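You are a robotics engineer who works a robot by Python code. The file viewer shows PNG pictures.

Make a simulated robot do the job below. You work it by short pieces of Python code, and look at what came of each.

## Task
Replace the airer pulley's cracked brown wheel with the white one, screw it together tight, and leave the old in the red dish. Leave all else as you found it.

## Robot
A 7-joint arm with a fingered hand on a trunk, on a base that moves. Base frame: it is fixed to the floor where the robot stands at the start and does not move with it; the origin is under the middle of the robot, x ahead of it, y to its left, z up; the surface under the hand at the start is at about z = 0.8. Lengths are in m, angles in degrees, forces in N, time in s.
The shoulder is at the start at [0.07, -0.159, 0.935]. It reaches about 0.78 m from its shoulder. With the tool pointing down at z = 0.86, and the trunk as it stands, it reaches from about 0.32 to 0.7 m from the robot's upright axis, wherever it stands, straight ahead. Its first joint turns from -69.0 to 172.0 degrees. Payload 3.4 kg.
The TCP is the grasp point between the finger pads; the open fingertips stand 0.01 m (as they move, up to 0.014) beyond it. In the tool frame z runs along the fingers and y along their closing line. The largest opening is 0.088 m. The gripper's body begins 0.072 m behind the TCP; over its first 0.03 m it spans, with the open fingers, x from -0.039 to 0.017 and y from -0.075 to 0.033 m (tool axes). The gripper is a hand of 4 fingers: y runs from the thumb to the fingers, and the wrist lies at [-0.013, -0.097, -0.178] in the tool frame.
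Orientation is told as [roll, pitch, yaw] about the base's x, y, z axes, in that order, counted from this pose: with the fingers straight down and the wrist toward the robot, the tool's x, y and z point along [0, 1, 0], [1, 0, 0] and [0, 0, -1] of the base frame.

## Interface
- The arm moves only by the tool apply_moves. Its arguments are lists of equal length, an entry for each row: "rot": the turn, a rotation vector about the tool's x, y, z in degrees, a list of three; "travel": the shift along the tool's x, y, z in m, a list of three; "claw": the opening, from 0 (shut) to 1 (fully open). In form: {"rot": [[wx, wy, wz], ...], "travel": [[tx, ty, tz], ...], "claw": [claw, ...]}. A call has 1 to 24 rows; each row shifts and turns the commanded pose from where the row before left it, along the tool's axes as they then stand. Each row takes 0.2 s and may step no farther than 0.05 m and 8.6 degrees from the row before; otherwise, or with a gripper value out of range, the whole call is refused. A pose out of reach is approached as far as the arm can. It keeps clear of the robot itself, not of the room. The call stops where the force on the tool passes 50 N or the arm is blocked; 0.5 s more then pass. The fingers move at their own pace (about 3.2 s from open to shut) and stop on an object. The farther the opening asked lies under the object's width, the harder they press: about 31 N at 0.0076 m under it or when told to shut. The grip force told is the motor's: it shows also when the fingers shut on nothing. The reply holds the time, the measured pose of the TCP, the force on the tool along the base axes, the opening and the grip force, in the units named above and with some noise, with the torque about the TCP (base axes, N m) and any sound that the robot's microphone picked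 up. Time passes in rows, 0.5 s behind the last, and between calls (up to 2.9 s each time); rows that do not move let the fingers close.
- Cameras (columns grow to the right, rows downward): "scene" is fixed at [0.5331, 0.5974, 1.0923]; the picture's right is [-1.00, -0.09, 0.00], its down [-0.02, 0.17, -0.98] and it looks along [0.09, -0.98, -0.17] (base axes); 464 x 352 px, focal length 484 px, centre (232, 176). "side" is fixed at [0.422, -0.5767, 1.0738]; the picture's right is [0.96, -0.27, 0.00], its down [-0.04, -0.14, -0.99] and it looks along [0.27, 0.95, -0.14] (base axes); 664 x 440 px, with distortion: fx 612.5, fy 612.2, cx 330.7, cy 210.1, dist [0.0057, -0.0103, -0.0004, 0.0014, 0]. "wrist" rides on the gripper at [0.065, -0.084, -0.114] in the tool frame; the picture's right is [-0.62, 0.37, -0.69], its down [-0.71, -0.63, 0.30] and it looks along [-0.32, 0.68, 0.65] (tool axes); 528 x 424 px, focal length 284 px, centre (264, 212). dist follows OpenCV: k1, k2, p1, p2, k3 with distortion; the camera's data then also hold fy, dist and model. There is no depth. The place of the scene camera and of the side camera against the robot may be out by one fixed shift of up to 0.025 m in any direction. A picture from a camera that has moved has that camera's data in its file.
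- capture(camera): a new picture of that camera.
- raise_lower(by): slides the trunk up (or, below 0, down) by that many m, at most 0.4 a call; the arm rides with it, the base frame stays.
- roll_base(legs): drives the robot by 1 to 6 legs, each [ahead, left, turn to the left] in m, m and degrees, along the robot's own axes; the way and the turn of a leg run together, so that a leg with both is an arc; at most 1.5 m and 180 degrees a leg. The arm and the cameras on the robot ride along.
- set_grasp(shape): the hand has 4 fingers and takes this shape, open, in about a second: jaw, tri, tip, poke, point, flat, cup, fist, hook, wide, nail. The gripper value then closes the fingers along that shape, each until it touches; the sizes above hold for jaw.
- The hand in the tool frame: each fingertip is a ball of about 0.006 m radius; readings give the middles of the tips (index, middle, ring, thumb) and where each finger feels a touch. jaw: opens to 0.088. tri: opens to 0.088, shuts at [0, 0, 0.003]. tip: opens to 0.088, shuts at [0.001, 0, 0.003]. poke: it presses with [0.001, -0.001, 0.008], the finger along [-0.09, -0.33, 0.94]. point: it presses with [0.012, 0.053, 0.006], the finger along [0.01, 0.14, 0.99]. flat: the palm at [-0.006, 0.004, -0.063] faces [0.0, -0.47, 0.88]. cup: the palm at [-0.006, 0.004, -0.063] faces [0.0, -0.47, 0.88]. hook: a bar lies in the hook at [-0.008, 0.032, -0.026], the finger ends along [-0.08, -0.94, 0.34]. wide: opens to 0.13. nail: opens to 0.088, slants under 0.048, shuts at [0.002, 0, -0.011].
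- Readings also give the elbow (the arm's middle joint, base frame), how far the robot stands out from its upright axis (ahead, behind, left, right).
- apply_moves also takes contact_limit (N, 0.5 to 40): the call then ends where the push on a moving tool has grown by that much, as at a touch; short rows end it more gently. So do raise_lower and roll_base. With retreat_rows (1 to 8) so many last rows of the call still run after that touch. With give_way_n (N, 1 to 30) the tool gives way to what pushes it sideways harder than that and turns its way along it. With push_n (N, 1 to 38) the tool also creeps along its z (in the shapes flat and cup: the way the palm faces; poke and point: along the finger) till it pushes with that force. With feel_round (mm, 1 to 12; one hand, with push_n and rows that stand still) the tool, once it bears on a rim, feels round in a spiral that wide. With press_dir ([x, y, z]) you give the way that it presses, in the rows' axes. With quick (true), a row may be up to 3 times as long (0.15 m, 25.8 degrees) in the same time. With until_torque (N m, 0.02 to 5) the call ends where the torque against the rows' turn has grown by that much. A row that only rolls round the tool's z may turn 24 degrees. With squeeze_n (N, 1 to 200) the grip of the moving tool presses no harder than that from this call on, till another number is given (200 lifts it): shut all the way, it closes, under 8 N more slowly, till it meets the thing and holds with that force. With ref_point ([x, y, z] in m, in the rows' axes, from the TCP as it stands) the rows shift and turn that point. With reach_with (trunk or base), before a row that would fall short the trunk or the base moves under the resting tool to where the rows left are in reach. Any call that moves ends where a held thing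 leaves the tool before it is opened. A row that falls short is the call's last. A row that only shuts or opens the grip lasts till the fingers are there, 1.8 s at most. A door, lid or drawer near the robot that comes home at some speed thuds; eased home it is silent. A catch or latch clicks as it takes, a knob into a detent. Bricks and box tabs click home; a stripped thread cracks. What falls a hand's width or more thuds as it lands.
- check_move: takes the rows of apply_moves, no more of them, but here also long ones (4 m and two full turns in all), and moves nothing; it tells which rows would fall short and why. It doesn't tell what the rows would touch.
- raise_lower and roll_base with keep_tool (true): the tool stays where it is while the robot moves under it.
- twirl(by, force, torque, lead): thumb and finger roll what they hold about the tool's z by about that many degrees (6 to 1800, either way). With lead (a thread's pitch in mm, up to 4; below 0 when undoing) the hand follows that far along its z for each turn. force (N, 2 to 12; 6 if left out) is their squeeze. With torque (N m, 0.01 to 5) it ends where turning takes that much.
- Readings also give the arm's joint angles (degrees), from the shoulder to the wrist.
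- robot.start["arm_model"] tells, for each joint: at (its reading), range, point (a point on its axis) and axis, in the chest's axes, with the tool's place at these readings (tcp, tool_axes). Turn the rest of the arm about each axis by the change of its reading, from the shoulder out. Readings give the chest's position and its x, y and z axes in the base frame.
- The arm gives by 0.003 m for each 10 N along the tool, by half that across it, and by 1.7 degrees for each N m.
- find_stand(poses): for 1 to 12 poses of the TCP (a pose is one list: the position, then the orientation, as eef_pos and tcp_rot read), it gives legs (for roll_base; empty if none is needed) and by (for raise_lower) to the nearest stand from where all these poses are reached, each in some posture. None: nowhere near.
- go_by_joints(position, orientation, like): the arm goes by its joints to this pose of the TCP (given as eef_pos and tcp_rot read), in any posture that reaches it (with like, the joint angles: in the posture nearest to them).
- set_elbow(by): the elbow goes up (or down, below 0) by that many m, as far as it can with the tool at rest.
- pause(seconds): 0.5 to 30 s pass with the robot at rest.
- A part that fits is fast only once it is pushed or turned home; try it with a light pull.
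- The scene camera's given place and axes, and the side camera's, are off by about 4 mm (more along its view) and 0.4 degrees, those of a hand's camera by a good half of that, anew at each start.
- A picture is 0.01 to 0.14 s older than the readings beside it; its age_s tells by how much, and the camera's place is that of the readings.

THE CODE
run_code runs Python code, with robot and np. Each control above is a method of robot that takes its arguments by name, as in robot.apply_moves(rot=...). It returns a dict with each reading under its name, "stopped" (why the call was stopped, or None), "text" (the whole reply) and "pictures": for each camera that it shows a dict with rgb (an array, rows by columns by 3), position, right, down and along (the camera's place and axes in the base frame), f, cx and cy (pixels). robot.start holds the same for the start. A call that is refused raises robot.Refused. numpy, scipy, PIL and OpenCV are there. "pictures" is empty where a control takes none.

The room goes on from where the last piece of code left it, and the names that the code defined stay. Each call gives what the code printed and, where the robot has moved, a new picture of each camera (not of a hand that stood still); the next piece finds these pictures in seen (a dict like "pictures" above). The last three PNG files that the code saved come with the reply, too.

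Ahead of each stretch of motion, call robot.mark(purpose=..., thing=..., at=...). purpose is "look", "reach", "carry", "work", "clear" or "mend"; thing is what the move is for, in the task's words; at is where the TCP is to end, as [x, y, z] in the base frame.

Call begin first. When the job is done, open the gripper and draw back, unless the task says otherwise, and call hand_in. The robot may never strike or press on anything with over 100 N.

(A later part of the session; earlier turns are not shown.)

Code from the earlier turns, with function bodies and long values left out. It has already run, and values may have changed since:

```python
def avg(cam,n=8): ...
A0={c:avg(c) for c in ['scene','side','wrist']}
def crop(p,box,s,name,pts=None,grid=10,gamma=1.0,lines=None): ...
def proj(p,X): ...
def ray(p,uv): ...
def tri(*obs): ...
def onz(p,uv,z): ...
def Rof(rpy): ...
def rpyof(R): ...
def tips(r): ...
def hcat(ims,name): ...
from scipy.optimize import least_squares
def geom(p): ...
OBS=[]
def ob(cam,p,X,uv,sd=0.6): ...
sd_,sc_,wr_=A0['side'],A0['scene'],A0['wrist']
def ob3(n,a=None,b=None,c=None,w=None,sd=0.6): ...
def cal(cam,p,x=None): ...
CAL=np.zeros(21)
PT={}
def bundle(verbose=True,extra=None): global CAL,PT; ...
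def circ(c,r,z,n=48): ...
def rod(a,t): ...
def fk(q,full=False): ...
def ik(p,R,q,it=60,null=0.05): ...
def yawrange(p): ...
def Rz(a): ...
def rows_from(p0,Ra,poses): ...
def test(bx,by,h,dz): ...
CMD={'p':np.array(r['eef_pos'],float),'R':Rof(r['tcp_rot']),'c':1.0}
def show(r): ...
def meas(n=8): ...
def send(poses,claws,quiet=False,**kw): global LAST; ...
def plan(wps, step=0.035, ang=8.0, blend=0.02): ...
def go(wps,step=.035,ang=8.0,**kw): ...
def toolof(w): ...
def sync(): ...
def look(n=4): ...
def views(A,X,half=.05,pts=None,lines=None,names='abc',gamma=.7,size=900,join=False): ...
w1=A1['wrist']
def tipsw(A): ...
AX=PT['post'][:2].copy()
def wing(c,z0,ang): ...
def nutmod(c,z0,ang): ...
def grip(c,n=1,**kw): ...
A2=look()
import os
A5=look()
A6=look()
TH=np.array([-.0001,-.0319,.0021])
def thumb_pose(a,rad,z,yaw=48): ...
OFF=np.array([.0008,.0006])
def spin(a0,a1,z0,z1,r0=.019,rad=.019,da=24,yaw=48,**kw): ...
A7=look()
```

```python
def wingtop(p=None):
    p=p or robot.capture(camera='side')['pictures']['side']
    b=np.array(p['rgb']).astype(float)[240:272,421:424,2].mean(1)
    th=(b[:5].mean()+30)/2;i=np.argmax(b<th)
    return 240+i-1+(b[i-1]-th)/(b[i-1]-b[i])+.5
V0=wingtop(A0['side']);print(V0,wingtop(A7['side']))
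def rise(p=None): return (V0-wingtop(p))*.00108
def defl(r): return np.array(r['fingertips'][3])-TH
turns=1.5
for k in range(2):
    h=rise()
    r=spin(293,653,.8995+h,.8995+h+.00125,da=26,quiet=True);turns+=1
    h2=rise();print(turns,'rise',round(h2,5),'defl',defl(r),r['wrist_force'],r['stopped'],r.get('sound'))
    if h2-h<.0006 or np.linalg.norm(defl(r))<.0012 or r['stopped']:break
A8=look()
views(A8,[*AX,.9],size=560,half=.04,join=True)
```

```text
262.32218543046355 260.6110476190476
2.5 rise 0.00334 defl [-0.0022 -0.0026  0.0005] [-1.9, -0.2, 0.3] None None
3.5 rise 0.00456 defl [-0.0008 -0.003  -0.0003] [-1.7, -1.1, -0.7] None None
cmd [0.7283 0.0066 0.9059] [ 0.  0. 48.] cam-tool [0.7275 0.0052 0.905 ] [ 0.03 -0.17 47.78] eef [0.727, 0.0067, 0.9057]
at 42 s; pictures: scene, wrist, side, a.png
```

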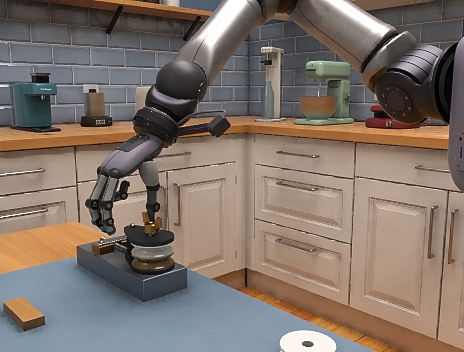

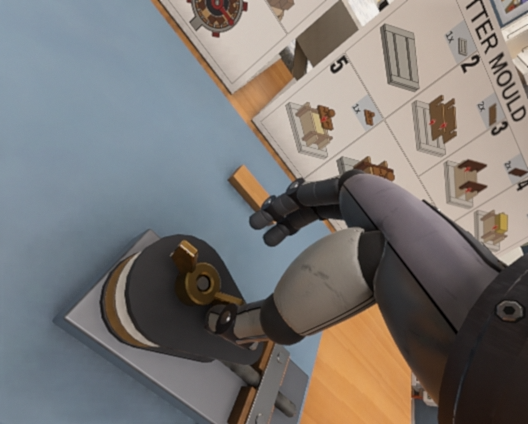

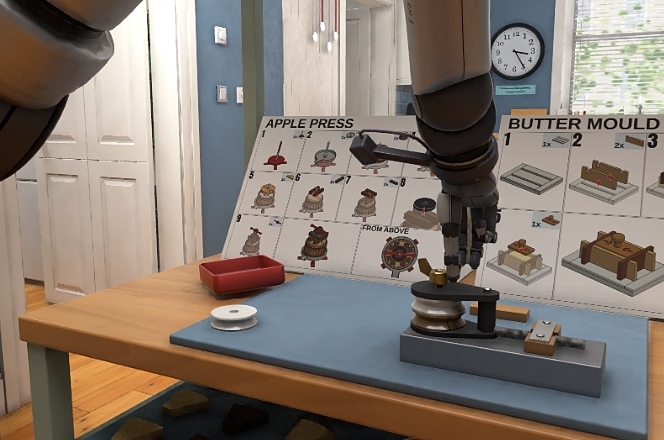

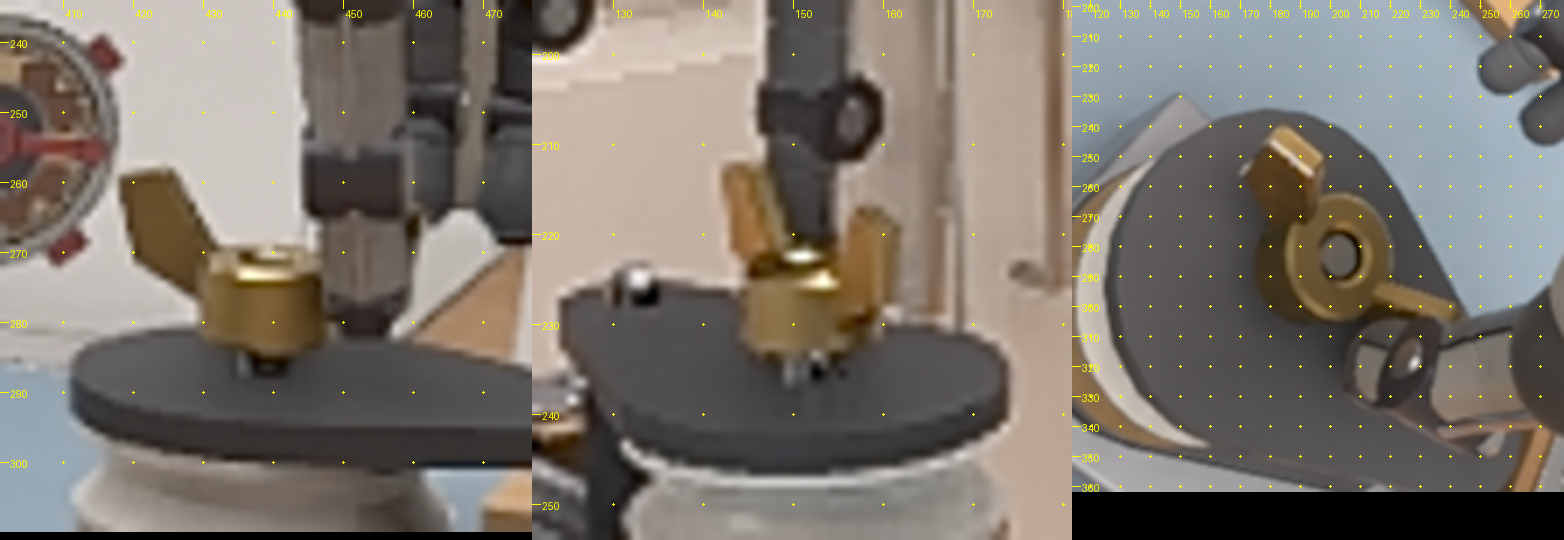

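```python
for k in range(3):
    h=rise()
    r=spin(293,653,.8995+h,.8995+h+.00125,da=26,quiet=True);turns+=1
    h2=rise();print(turns,'rise',round(h2,5),'defl',defl(r),r['wrist_force'],r['stopped'],[ (k,r[k]) for k in r if 'sound' in k or 'hear' in k])
    if abs(h2-h-.00125)>.0005 or np.linalg.norm(defl(r))<.0015 or r['stopped']:break
A8=look()
views(A8,[*AX,.9],size=560,half=.04,join=True)
```

```text
4.5 rise 0.00574 defl [-0.0009 -0.0021 -0.0008] [-2.6, -0.8, -0.3] None []
5.5 rise 0.00596 defl [ 0.0002 -0.0007  0.001 ] [-0.3, -0.7, 0.3] None []
cmd [0.7283 0.0066 0.9085] [ 0.  0. 48.] cam-tool [0.7275 0.0062 0.9075] [ 0.23 -0.06 47.9 ] eef [0.7269, 0.0065, 0.9091]
at 50 s; pictures: scene, wrist, side, a.png
```

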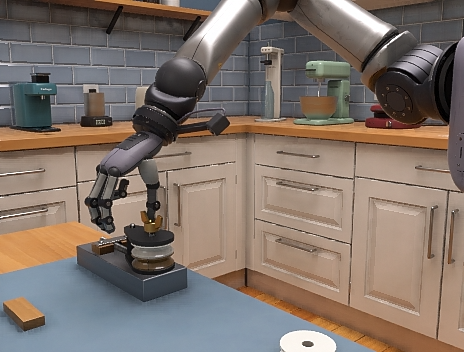

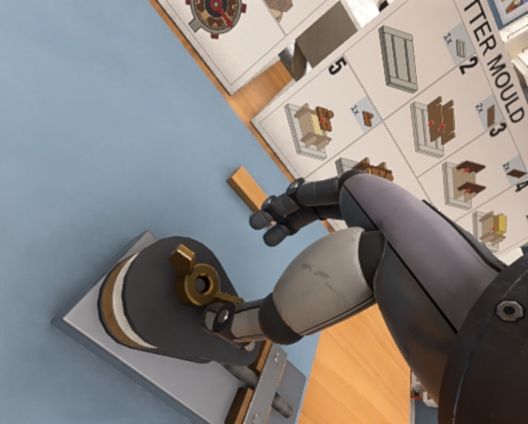

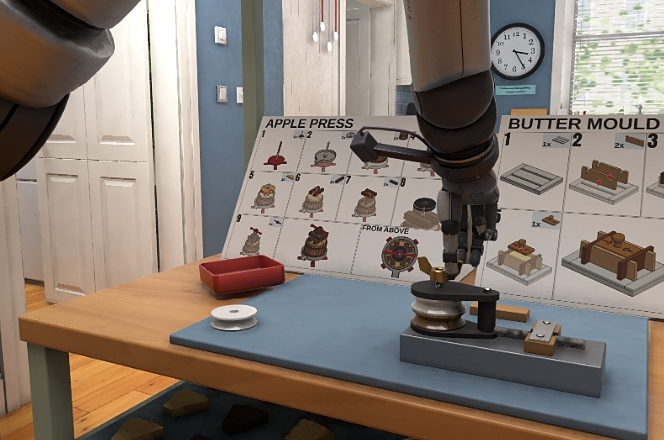

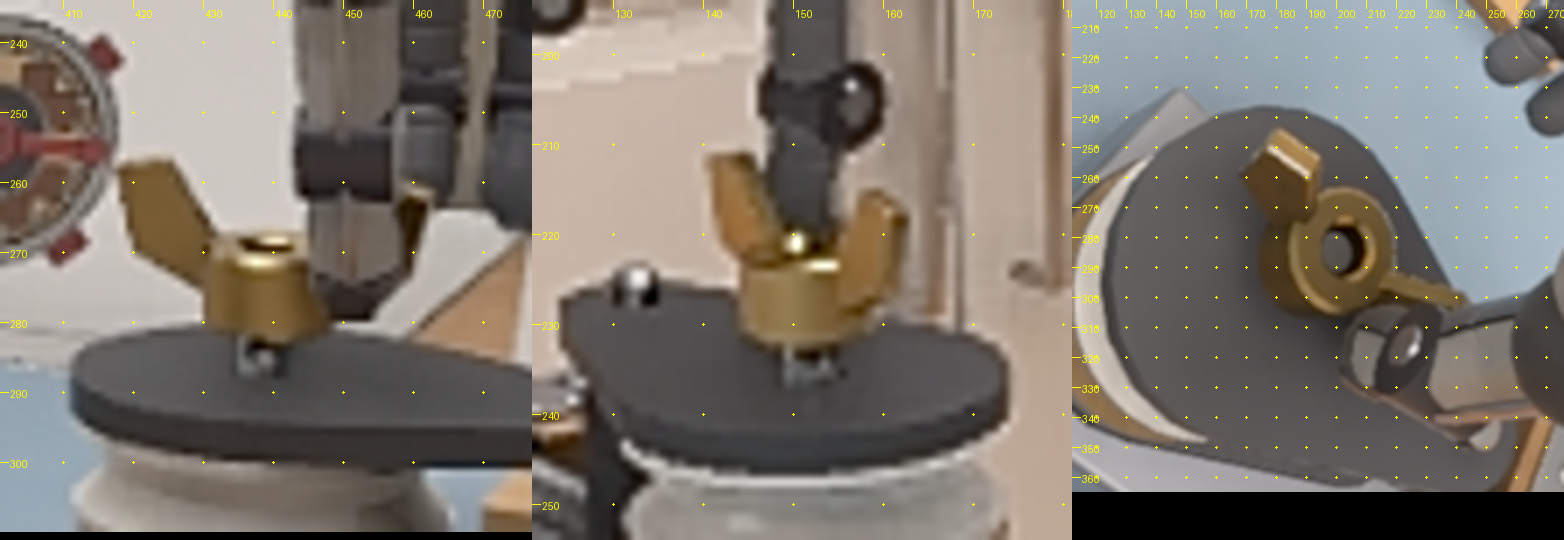

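```python
w=cal('wrist',A8['wrist'])
ks=['b1t','b2t','b1b','b2b','w1t','w2t','scr2']
crop(w,(30,150,320,424),4,'a.png',pts=proj(w,[PT[k] for k in ks]),gamma=.7,lines=[proj(w,l) for l in nutmod(AX,.8915,-42)+[circ(AX,.028,.8853)]])
views(A8,tipsw(A8)[3]+[.01,.01,0],pts=tipsw(A8),size=800,half=.05,names='bcd');os.remove('d.png')
```

```text
at 50 s; pictures: a.png, b.png, c.png
```

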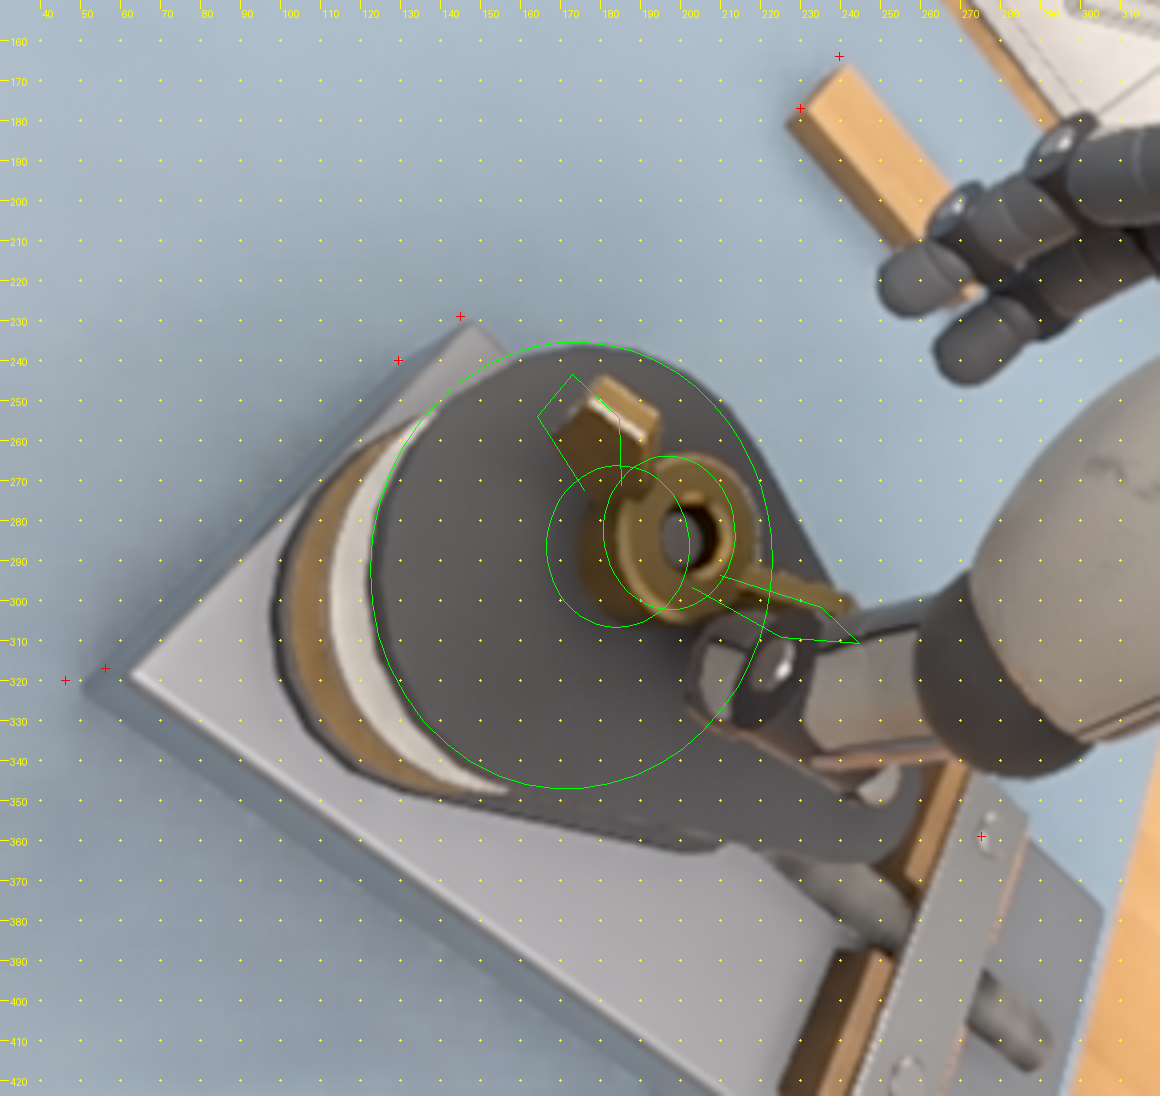

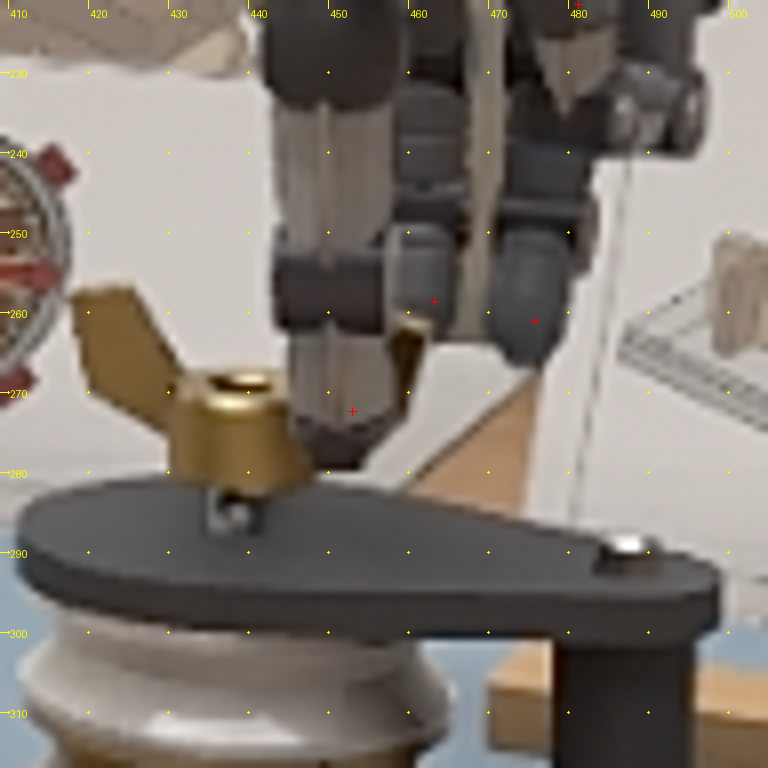

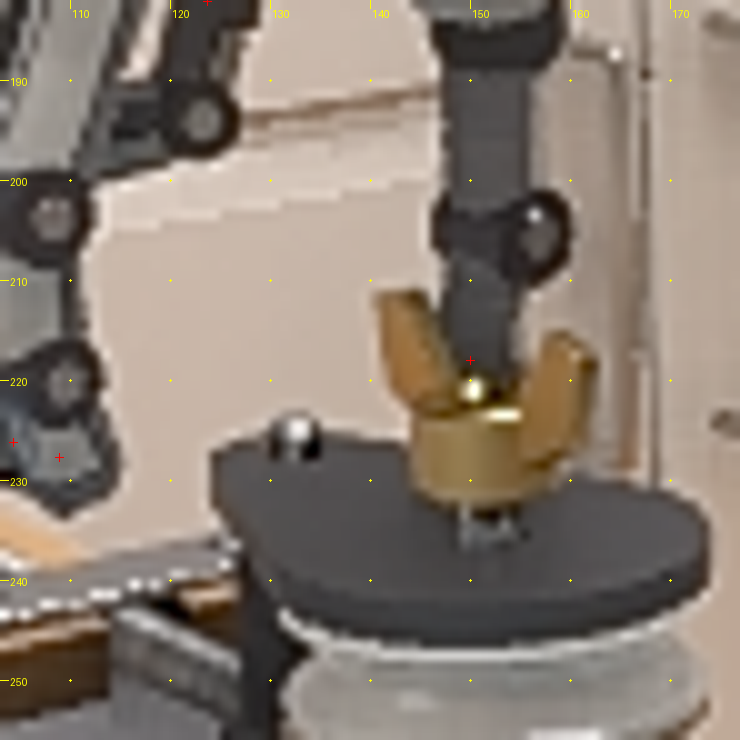

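```python
def vid(p): return tuple(np.round(p['position'],5))
# fingertip observations are tied to the view they belong to
TV={}
for o in OBS:
    if not isinstance(o[2],str): TV[tuple(o[2])]=vid(wr_) if o[2][2]>1 else vid(w1)
def obtip(A,i,a=None,b=None,c=None,sd=.8):
    X=tipsw(A)[i];TV[tuple(X)]=vid(A['wrist']);ob3(X,a,b,c,w=A['wrist'],sd=sd)
def obw(A,d,sd=.7):
    for n,uv in d.items(): ob('wrist',A['wrist'],n,uv,sd)
obw(A8,{'b1t':(62,318.3),'b1b':(50,321.5),'b2t':(147.7,230),'w1t':(231.5,177.3),'w2t':(241.3,165.3),'w1b':(226,181),'scr2':(277.5,358.3),'b3t':(306,377.5)})
obtip(A8,0,(461.8,258.5),None,(257.5,221));obtip(A8,1,(474.7,261.3),(110,227.7),(271.8,237.8));obtip(A8,3,(451.7,272),(151.2,218),(213.5,320.5))
obw(A2,{'pin':(172.7,200.5),'post':(246.7,263),'b2t':(191.5,352.7)})
obw(A7,{'post':(203.3,283.5)})
VO={}
def bundle(verbose=True):
    global CAL,PT,VO
    names=sorted({o[2] for o in OBS if isinstance(o[2],str)});vs=sorted({vid(o[1]) for o in OBS if o[0]=='wrist'})
    X0=[PT[n] if n in PT else tri(*[(cal(o[0],o[1]),o[3]) for o in OBS if isinstance(o[2],str) and o[2]==n])[0] for n in names]
    pr=np.array([.015]*3+[.002,.002,.004,.005,.005,.005]*2+[.0015,.0015,.003,.003,.003,.003]);N=21+3*len(names)
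    def f(x):
        pts=dict(zip(names,x[21:N].reshape(-1,3)));vo=dict(zip(vs,x[N:].reshape(-1,3)));r=[x[:21]/pr]
        for cam,p,X,uv,sd in OBS:
            Y=pts[X] if isinstance(X,str) else X+vo[TV[tuple(X)]]
            if cam=='wrist':Y=Y-vo[vid(p)]
            r.append((proj(cal(cam,p,x),Y)[0]-uv)/sd)
        for grp in (['b1b','b2b','w1b','m1','m3'],['b1t','b2t','b3t'],['w1t','w2t','w3t','w4t']):
            z=np.array([pts[n][2] for n in grp]); r.append((z-z.mean())/.0005)
        r.append(x[N:]/.0006)
        return np.concatenate(r)
    s=least_squares(f,np.r_[CAL,np.ravel(X0),np.zeros(3*len(vs))],x_scale=.001)
    CAL=s.x[:21];PT=dict(zip(names,s.x[21:N].reshape(-1,3)));VO=dict(zip(vs,s.x[N:].reshape(-1,3)))
    print('cost',s.cost,len(s.fun)-len(s.x));print(CAL.reshape(-1,3))
    if verbose:
        for n in names:print(n,PT[n])
        for v in vs:print(np.array(v),VO[v])
    for o,r in zip(OBS,s.fun[21:21+2*len(OBS)].reshape(-1,2)):
        if np.abs(r).max()>2: print('res',o[0],o[2],r*o[4])
bundle()
```

```text
cost 54.28319925106102 129
[[ 0.0035  0.0084 -0.0177]
 [-0.0006  0.      0.0008]
 [ 0.0005 -0.0008  0.0011]
 [-0.0005  0.0002  0.0011]
 [ 0.0011 -0.0002  0.0008]
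 [ 0.0014 -0.0013 -0.0031]
 [ 0.0015  0.0002 -0.0002]]
b1b [ 0.6552 -0.0061  0.812 ]
b1t [ 0.6555 -0.006   0.8403]
b2b [0.702  0.0438 0.8117]
b2t [0.7013 0.0445 0.8404]
b3t [ 0.8406 -0.0826  0.8402]
m1 [0.4272 0.1419 0.8114]
m3 [1.0063 0.0413 0.8116]
pin [ 0.7361 -0.0339  0.8906]
post [ 0.6997 -0.0001  0.9006]
scr2 [ 0.7908 -0.0556  0.8571]
w1b [0.7977 0.112  0.8118]
w1t [0.797  0.1114 0.8224]
w2t [0.8128 0.1293 0.8226]
w3t [0.8486 0.0651 0.8228]
w4t [0.8642 0.0826 0.8228]
white [0.5039 0.1571 0.8278]
wingR [ 0.7143 -0.0134  0.9093]
[0.357  0.1891 1.193 ] [ 0.0005  0.0002 -0.0002]
[ 0.6233 -0.0116  1.0171] [-0.0004 -0.0001 -0.0003]
[ 0.6237 -0.0127  1.0216] [-0.0012  0.0003  0.0003]
[0.8015 0.0207 1.0113] [ 0.0004 -0.0008 -0.0002]
[0.8026 0.0122 1.0442] [0.0006 0.0004 0.0004]
res scene [0.4889 0.1277 1.0768] [ 2.1999 -0.0138]
res scene [0.7541 0.0242 0.9035] [-4.05   -1.1707]
at 50 s; pictures: none, as the robot has not moved
```

```python
OBS[:]=[o for o in OBS if not(o[0]=='scene' and not isinstance(o[2],str) and abs(o[2][0]-.7541)<1e-4)]
bundle(False)
AX=PT['post'][:2].copy();PIN=PT['pin'][:2].copy();print(PT['post'],PIN)
CMD['p']=np.array([.7265,.0065,.9080]);ZM=.8117
robot.mark(purpose="reach",thing="the pulley's wing nut",at=[*AX,.9037])
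R48=Rof([0,0,48])
g=np.array([*AX,.9037])-R48@[-.0004,.0005,0]
r=go([(g+[.010,-.0015,.002],48,.044),(g,48,.032)],step=.01)
r=grip(0,n=1,squeeze_n=7)
A9=look()
views(A9,[*AX,.9],size=560,half=.04,join=True,pts=tipsw(A9))
```

```text
cost 38.672997743212775 127
[[ 0.0036  0.0078 -0.0177]
 [-0.0005  0.0002  0.0017]
 [ 0.0009 -0.0012  0.0013]
 [-0.0004  0.      0.0016]
 [ 0.0002 -0.0002  0.0014]
 [ 0.0014 -0.0014 -0.0032]
 [ 0.0012  0.     -0.0001]]
[ 0.6996 -0.0001  0.9006] [ 0.7359 -0.034 ]
t=51.4; stopped=None; eef_pos=[0.6998, 0.0007, 0.9049]; tcp_rot=[0.1, -0.1, 47.8]; wrist_force=[0.4, 0.3, -0.8]; torque=[0.0, -0.03, -0.01]; finger_gap=0.0332; gripper_force=0.0; fingertips=[[0.0071, 0.0233, 0.0028], [-0.0076, 0.0216, 0.0029], [-0.0211, -0.0059, -0.0467], [0.0007, -0.0246, 0.0037]]; joint angles=[154.7, 31.4, -1.5, 117.9, 94.3, 6.1, -132.9]; joints allow a turn about the tool's z of=[0.0, 0.0]
t=53.1; stopped=None; eef_pos=[0.6996, 0.0006, 0.9046]; tcp_rot=[0.1, 0.0, 47.8]; wrist_force=[-1.3, -1.4, 1.0]; torque=[0.0, 0.01, 0.0]; finger_gap=0.0121; gripper_force=6.6; fingertips=[[0.0075, 0.0097, 0.0037], [-0.0074, 0.0114, 0.0025], [-0.0221, -0.0066, -0.0511], [0.0001, -0.014, 0.0021]]; joint angles=[154.7, 31.3, -1.6, 118.0, 94.2, 6.0, -132.8]; mean force=[-0.27, -0.06, 0.1]; touch=[[0.0052, 0.0074, 0.0032], [-0.0048, 0.0096, 0.0023], None, [0.0001, -0.0089, 0.0024]]; joints allow a turn about the tool's z of=[0.0, 0.0]
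cmd [ 0.6989 -0.0002  0.9037] [ 0.  0. 48.] cam-tool [ 0.7001 -0.0002  0.9035] [ 0.16 -0.05 47.84] eef [0.6996, 0.0006, 0.9046]
at 53 s; pictures: scene, wrist, side, a.png
```

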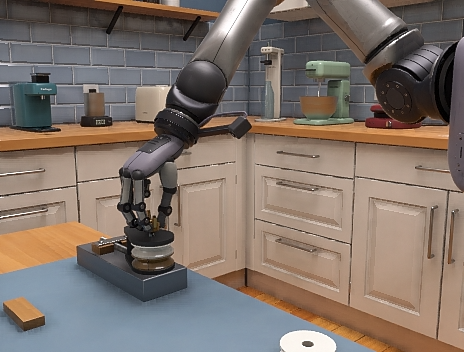

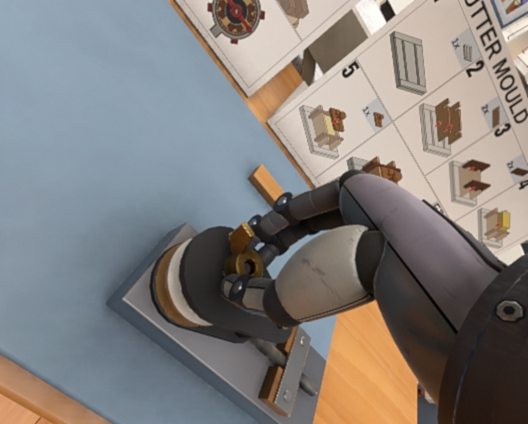

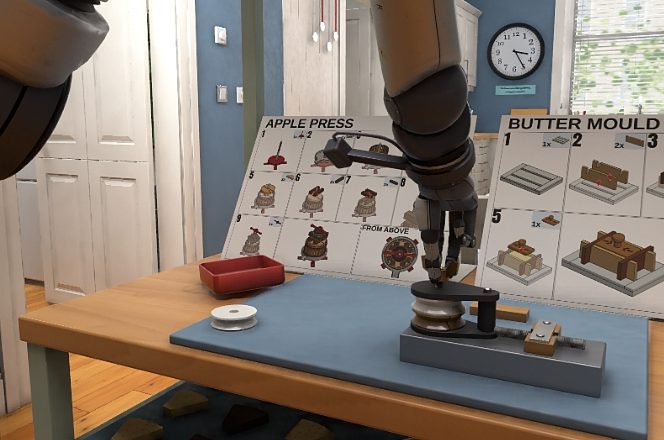

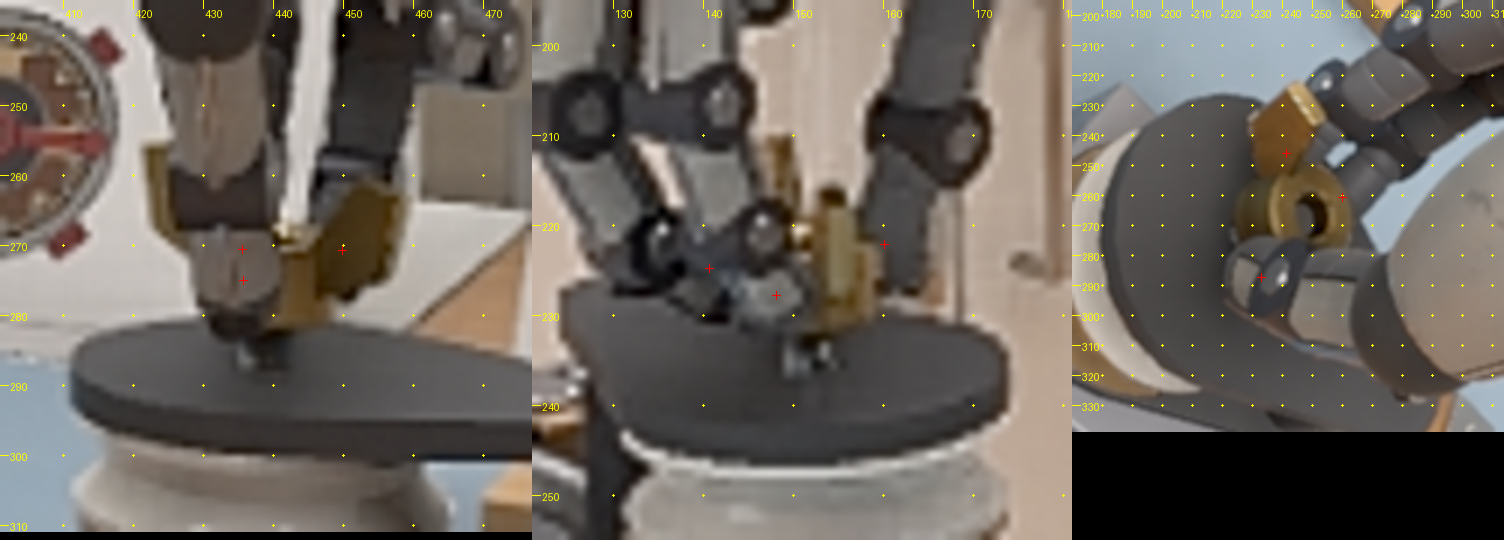

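```python
def chk(wps,**kw):
    poses,cl=plan(wps,**kw)
    if len(poses)>24: idx=np.unique(np.linspace(0,len(poses)-1,24).round().astype(int));poses=[poses[i] for i in idx];cl=[cl[i] for i in idx]
    rot,tr=rows_from(CMD['p'],CMD['R'],poses);t=robot.check_move(rot=rot,travel=tr,claw=[float(c) for c in cl])['text'].split('\n')[0];print(t);return t.startswith('every')
GN=CMD['p'].copy()
NUT=np.array([.69,.14])
robot.mark(purpose="carry",thing="the pulley's wing nut",at=[*NUT,ZM+.012])
r=go([(GN+[0,0,.016],48,0)],step=.006,contact_limit=3)
A10=look()
views(A10,[*AX,.91],size=560,half=.04,join=True)
chk([((.696,.05,.915),45,0),((*NUT,.85),40,0),((*NUT,.824),40,0)])
```

```text
t=54.5; stopped=None; eef_pos=[0.7016, 0.0007, 0.9196]; tcp_rot=[0.1, 0.0, 47.8]; wrist_force=[-0.2, -0.4, -0.1]; torque=[0.01, 0.01, 0.0]; finger_gap=0.0116; gripper_force=6.7; fingertips=[[0.0075, 0.0097, 0.0037], [-0.0074, 0.0114, 0.0025], [-0.0211, -0.0042, -0.0555], [-0.0005, -0.0131, 0.0024]]; joint angles=[157.3, 37.1, 1.9, 117.8, 99.9, 13.3, -141.6]; touch=[[0.0056, 0.0064, 0.0025], [-0.0056, 0.0092, 0.0036], None, [-0.0004, -0.0092, 0.0031]]; joints allow a turn about the tool's z of=[0.0, 0.0]
cmd [ 0.6989 -0.0002  0.9197] [ 0.  0. 48.] cam-tool [ 0.7007 -0.0004  0.9199] [ 0.18 -0.12 47.87] eef [0.7016, 0.0007, 0.9196]
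every row is in reach
at 55 s; pictures: scene, wrist, side, a.png
```

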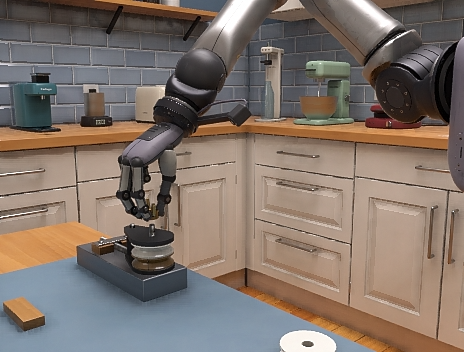

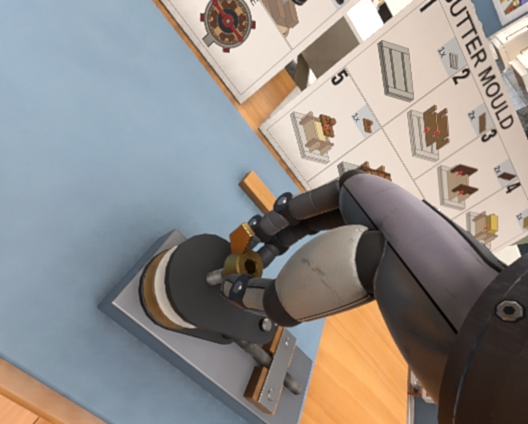

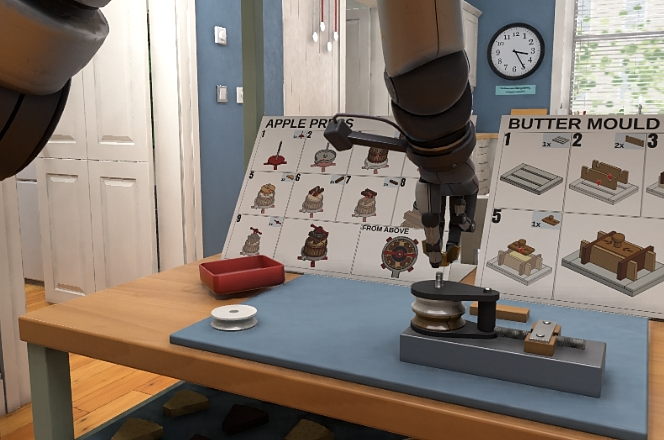

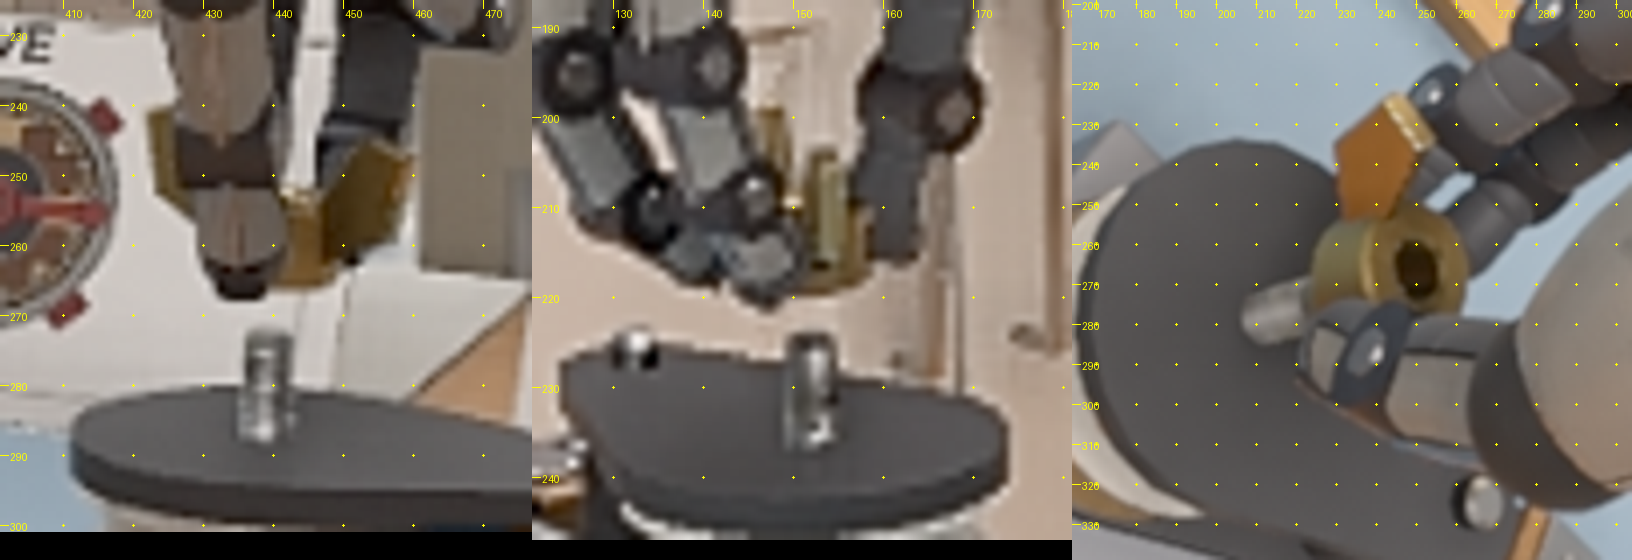

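```python
r=go([((.696,.05,.917),45,0),((.692,.11,.885),42,0),((*NUT,.85),40,0),((*NUT,.830),40,0,.015)],step=.03)
def down(p,yaw,c,limit=2,step=.004,**kw):
    old=dict(CMD);poses,cl=plan([(p,yaw,c)],step=step)
    p0,_=toolof(robot.capture(camera='wrist')['pictures']['wrist'])
    r=send(poses,cl,contact_limit=limit,**kw)
    if r['stopped']:
        z=(CMD['p'][2]+r['eef_pos'][2])/2
        CMD['p']=np.array([p[0],p[1],z]);CMD['R']=poses[-1][1]
    return r
r=down((*NUT,.8225),40,0,limit=2)
A11=look()
views(A11,[*NUT,.825],size=560,half=.04,join=True)
```

```text
t=57.4; stopped=None; eef_pos=[0.6916, 0.1393, 0.8299]; tcp_rot=[-0.1, 0.1, 40.1]; wrist_force=[-0.4, -0.7, -0.3]; torque=[-0.02, -0.06, 0.0]; finger_gap=0.0116; gripper_force=6.9; fingertips=[[0.0075, 0.0097, 0.0037], [-0.0074, 0.0114, 0.0025], [-0.0211, -0.0042, -0.0555], [-0.0005, -0.0131, 0.0024]]; joint angles=[130.9, -16.7, -6.6, 100.8, 125.2, -13.1, -113.8]; touch=[[0.0061, 0.0067, 0.0024], [-0.0049, 0.0083, 0.0026], None, [-0.0005, -0.0094, 0.0031]]; joints allow a turn about the tool's z of=[0.0, -120.0]
t=58.6; stopped=None; eef_pos=[0.6913, 0.1393, 0.8216]; tcp_rot=[-0.1, 0.1, 40.1]; wrist_force=[0.0, 0.0, -0.4]; torque=[-0.01, 0.05, 0.01]; finger_gap=0.0116; gripper_force=6.8; fingertips=[[0.0075, 0.0097, 0.0037], [-0.0074, 0.0114, 0.0025], [-0.0211, -0.0042, -0.0555], [-0.0005, -0.0131, 0.0024]]; joint angles=[129.4, -16.2, -6.4, 100.2, 129.5, -13.0, -118.5]; touch=[[0.0065, 0.0065, 0.0028], [-0.0042, 0.0092, 0.0038], None, [0.0002, -0.0083, 0.0034]]; joints allow a turn about the tool's z of=[0.0, -120.0]
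cmd [0.69   0.14   0.8225] [ 0.  0. 40.] cam-tool [0.6927 0.1392 0.8207] [ 0.    0.19 39.95] eef [0.6913, 0.1393, 0.8216]
at 59 s; pictures: scene, wrist, side, a.png
```

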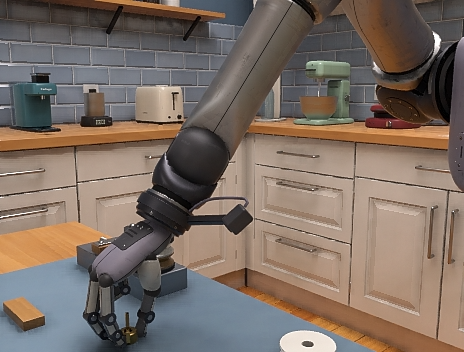

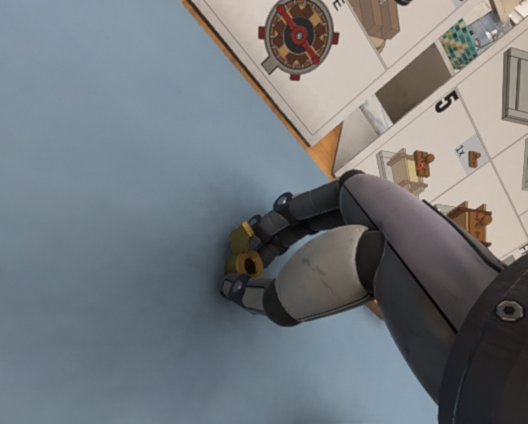

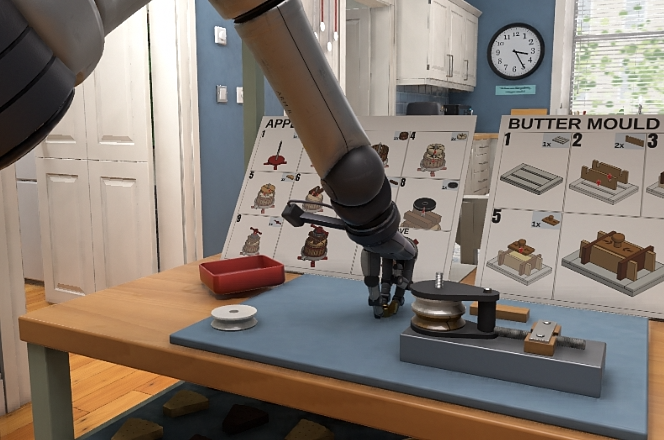

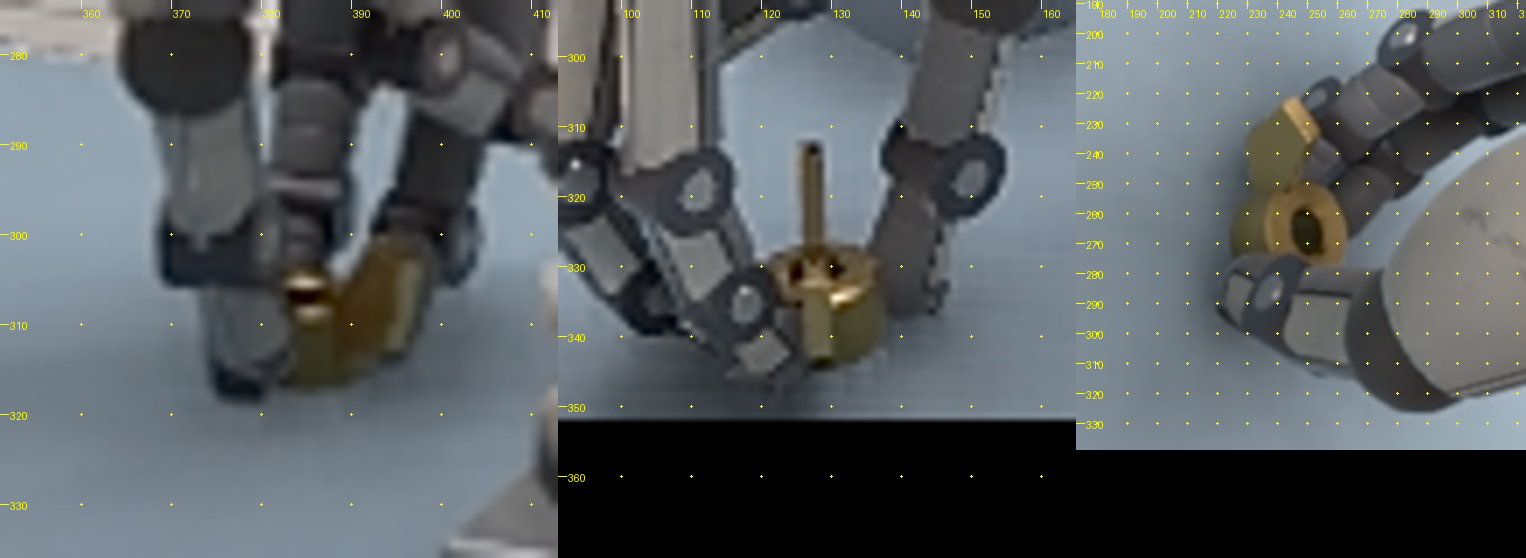

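```python
SD,SC=cal('side',sd_),cal('scene',sc_)
X,e=tri((SD,(385.7,306.3)),(SC,(128,330)),(cal('wrist',A11['wrist']),(250,265.3)));print(X,e)
r=down((*NUT,.8200),40,0,limit=1.5,step=.002)
```

```text
[0.6923 0.1387 0.824 ] [array([-0.8,  0. ]), array([-0.8,  0.2]), array([0.7, 1.1])]
t=59.7; stopped=stopped in row 3: the force on the tool changed by as much as was asked; the commanded pose now lies on the row's line, as far along as the tool got; eef_pos=[0.6911, 0.1393, 0.8216]; tcp_rot=[-0.1, 0.2, 40.1]; wrist_force=[0.5, -0.3, 0.2]; torque=[0.01, -0.03, -0.01]; finger_gap=0.0116; gripper_force=7.0; fingertips=[[0.0075, 0.0097, 0.0037], [-0.0074, 0.0114, 0.0025], [-0.0211, -0.0042, -0.0555], [-0.0005, -0.0131, 0.0024]]; joint angles=[129.4, -16.3, -6.4, 100.2, 129.4, -13.1, -118.3]; touch=[[0.0058, 0.0072, 0.0028], [-0.0055, 0.0084, 0.0035], None, [0.0017, -0.0106, 0.0032]]; joints allow a turn about the tool's z of=[0.0, -120.0]; stopped in row 3=the force on the tool changed by as much as was asked; the commanded pose now lies on the row's line, as far along as the tool got
at 60 s; pictures: scene, wrist, side
```

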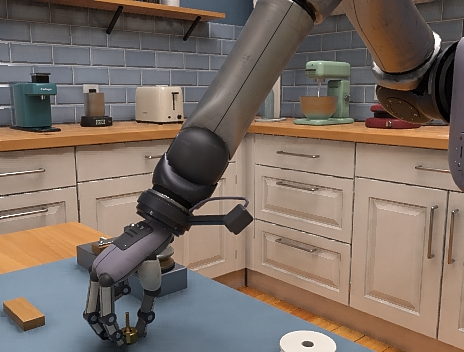

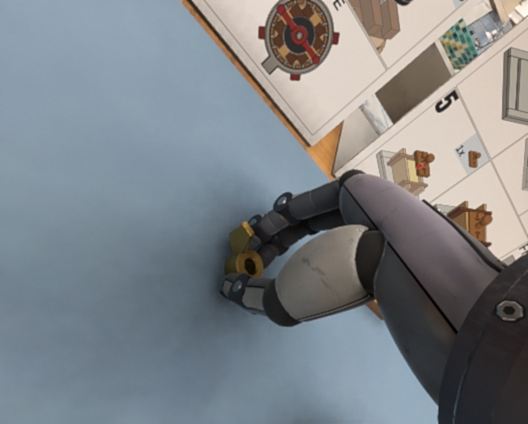

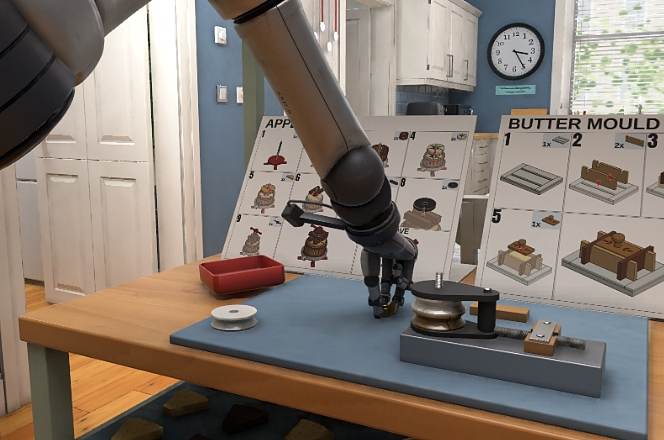

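```python
CMD['p']=np.array([.6914,.1393,.8213]);NUTP=CMD['p'].copy()
robot.mark(purpose="clear",thing="the pulley's wing nut",at=[*NUT,.86])
r=grip(.03,n=1,quiet=True)
DP=(PIN-AX)/np.linalg.norm(PIN-AX);YP=np.degrees(np.arctan2(DP[1],DP[0]))+90;print(YP)
GP=np.array([*(AX+.007*DP),.8856])
robot.mark(purpose="reach",thing="the pulley's top plate",at=GP.tolist())
wp=[(NUTP+[0,0,.035],40,.04,.015),((.697,.09,.905),43,.06),((GP[0],GP[1]+.012,.922),46,.072),((*GP[:2],.908),YP,.072,.015),((*GP[:2],.895),YP,.072,.012)]
if chk(wp): r=go(wp)
A12=look()
views(A12,[*AX,.885],size=800,half=.06,pts=np.vstack([tipsw(A12),PT['post'],PT['pin']]),lines=[circ(AX,.028,.8858)])
```

```text
47.00741960250695
every row is in reach
t=64.1; stopped=None; eef_pos=[0.7049, -0.0041, 0.8966]; tcp_rot=[-0.2, 0.0, 46.8]; wrist_force=[0.0, -0.4, 0.2]; torque=[0.02, 0.02, 0.0]; finger_gap=0.0752; gripper_force=0.0; fingertips=[[0.0073, 0.0425, 0.004], [-0.007, 0.0426, 0.0036], [-0.021, -0.0064, -0.0465], [-0.0008, -0.0429, 0.003]]; joint angles=[152.7, 22.7, -6.8, 117.7, 107.4, -2.9, -140.4]; joints allow a turn about the tool's z of=[40.0, 0.0]
cmd [ 0.7047 -0.0049  0.895 ] [ 0.    0.   47.01] cam-tool [ 0.7055 -0.0048  0.896 ] [-0.17 -0.18 46.59] eef [0.7049, -0.0041, 0.8966]
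at 64 s; pictures: scene, wrist, side, a.png, b.png, c.png
```

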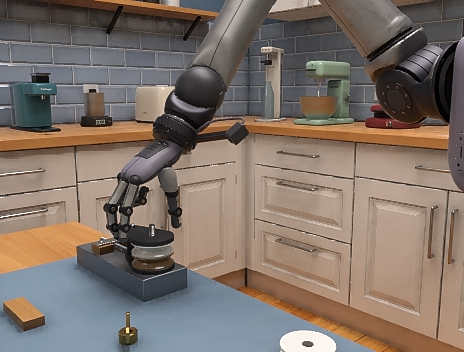

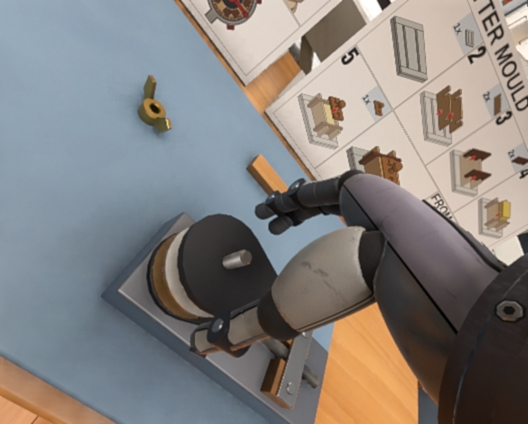

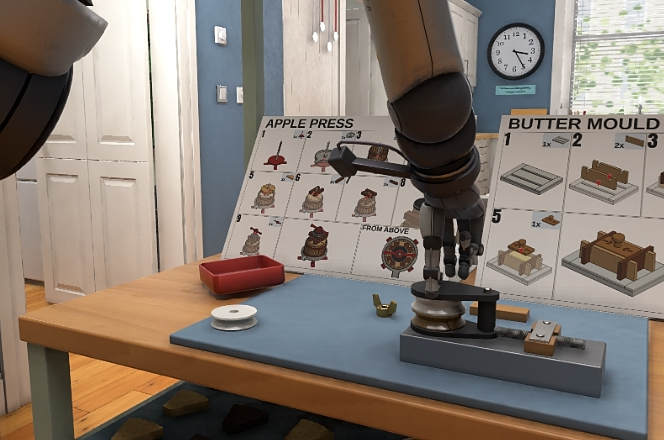

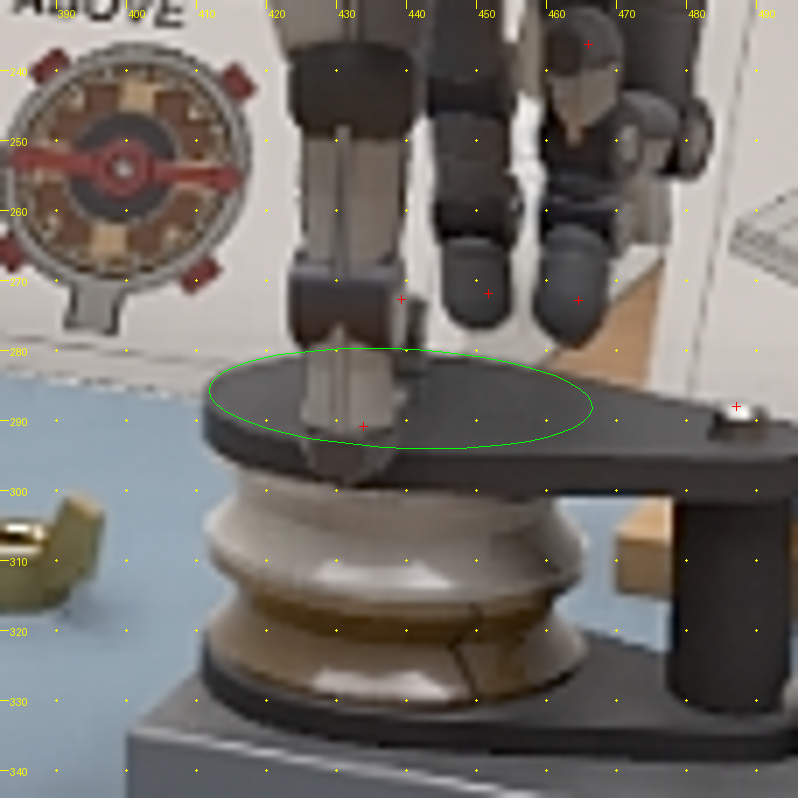

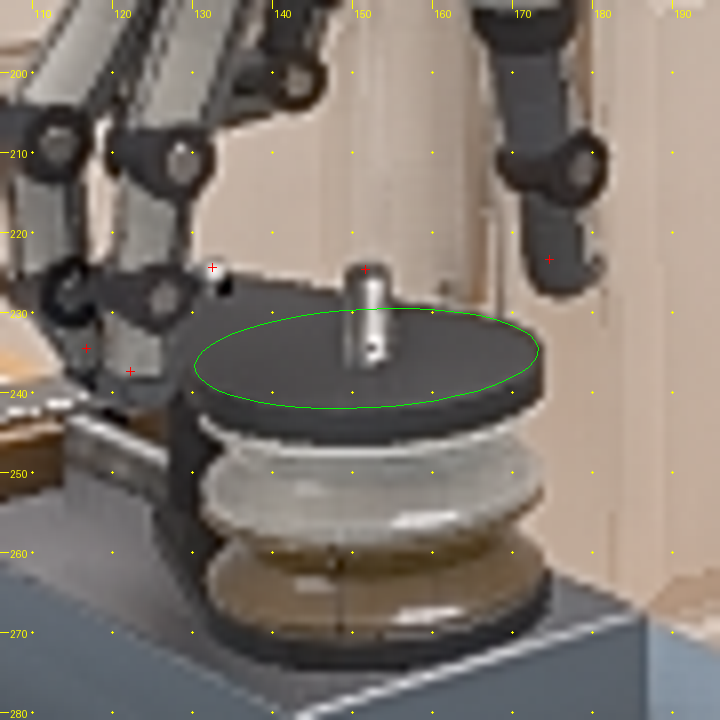

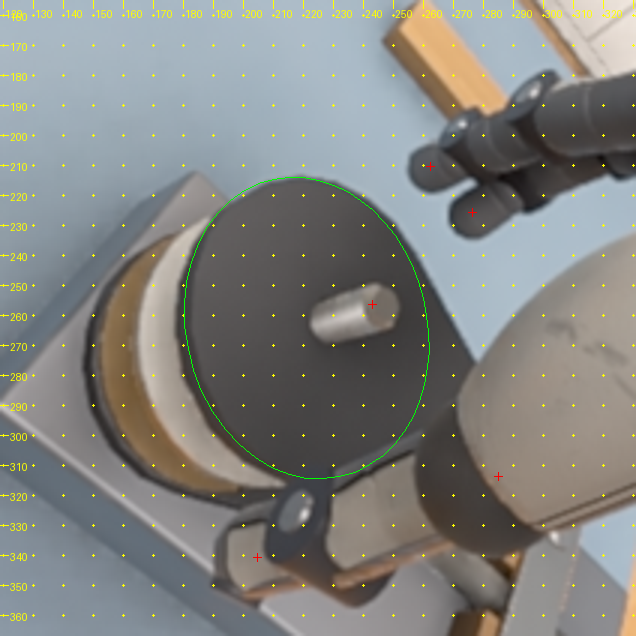

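```python
r=go([((GP[0]+.0004,GP[1],.8853),YP,.064)],step=.006,quiet=True)
r=grip(0,n=1,squeeze_n=12)
A13=look()
views(A13,[.71,-.01,.885],size=800,half=.06,pts=np.vstack([tipsw(A13),PT['post'],PT['pin']]))
```

```text
t=67.6; stopped=None; eef_pos=[0.7056, -0.0042, 0.8875]; tcp_rot=[-0.2, -0.1, 46.8]; wrist_force=[0.1, -0.4, 0.4]; torque=[0.0, 0.01, 0.03]; finger_gap=0.0496; gripper_force=12.0; fingertips=[[0.007, 0.0311, 0.0026], [-0.0081, 0.0279, 0.0026], [-0.0207, -0.0059, -0.0514], [-0.0007, -0.0332, 0.0027]]; joint angles=[150.2, 18.7, -8.7, 117.4, 109.7, -7.6, -140.2]; mean force=[0.47, -0.1, 0.0]; touch=[[0.0074, 0.027, 0.0027], [-0.0061, 0.0245, 0.0028], None, [0.0001, -0.0297, 0.0025]]; joints allow a turn about the tool's z of=[40.0, 0.0]
cmd [ 0.7051 -0.0049  0.8853] [ 0.    0.   47.01] cam-tool [ 0.7056 -0.0051  0.8861] [-0.17 -0.15 46.65] eef [0.7056, -0.0042, 0.8875]
at 68 s; pictures: scene, wrist, side, a.png, b.png, c.png
```

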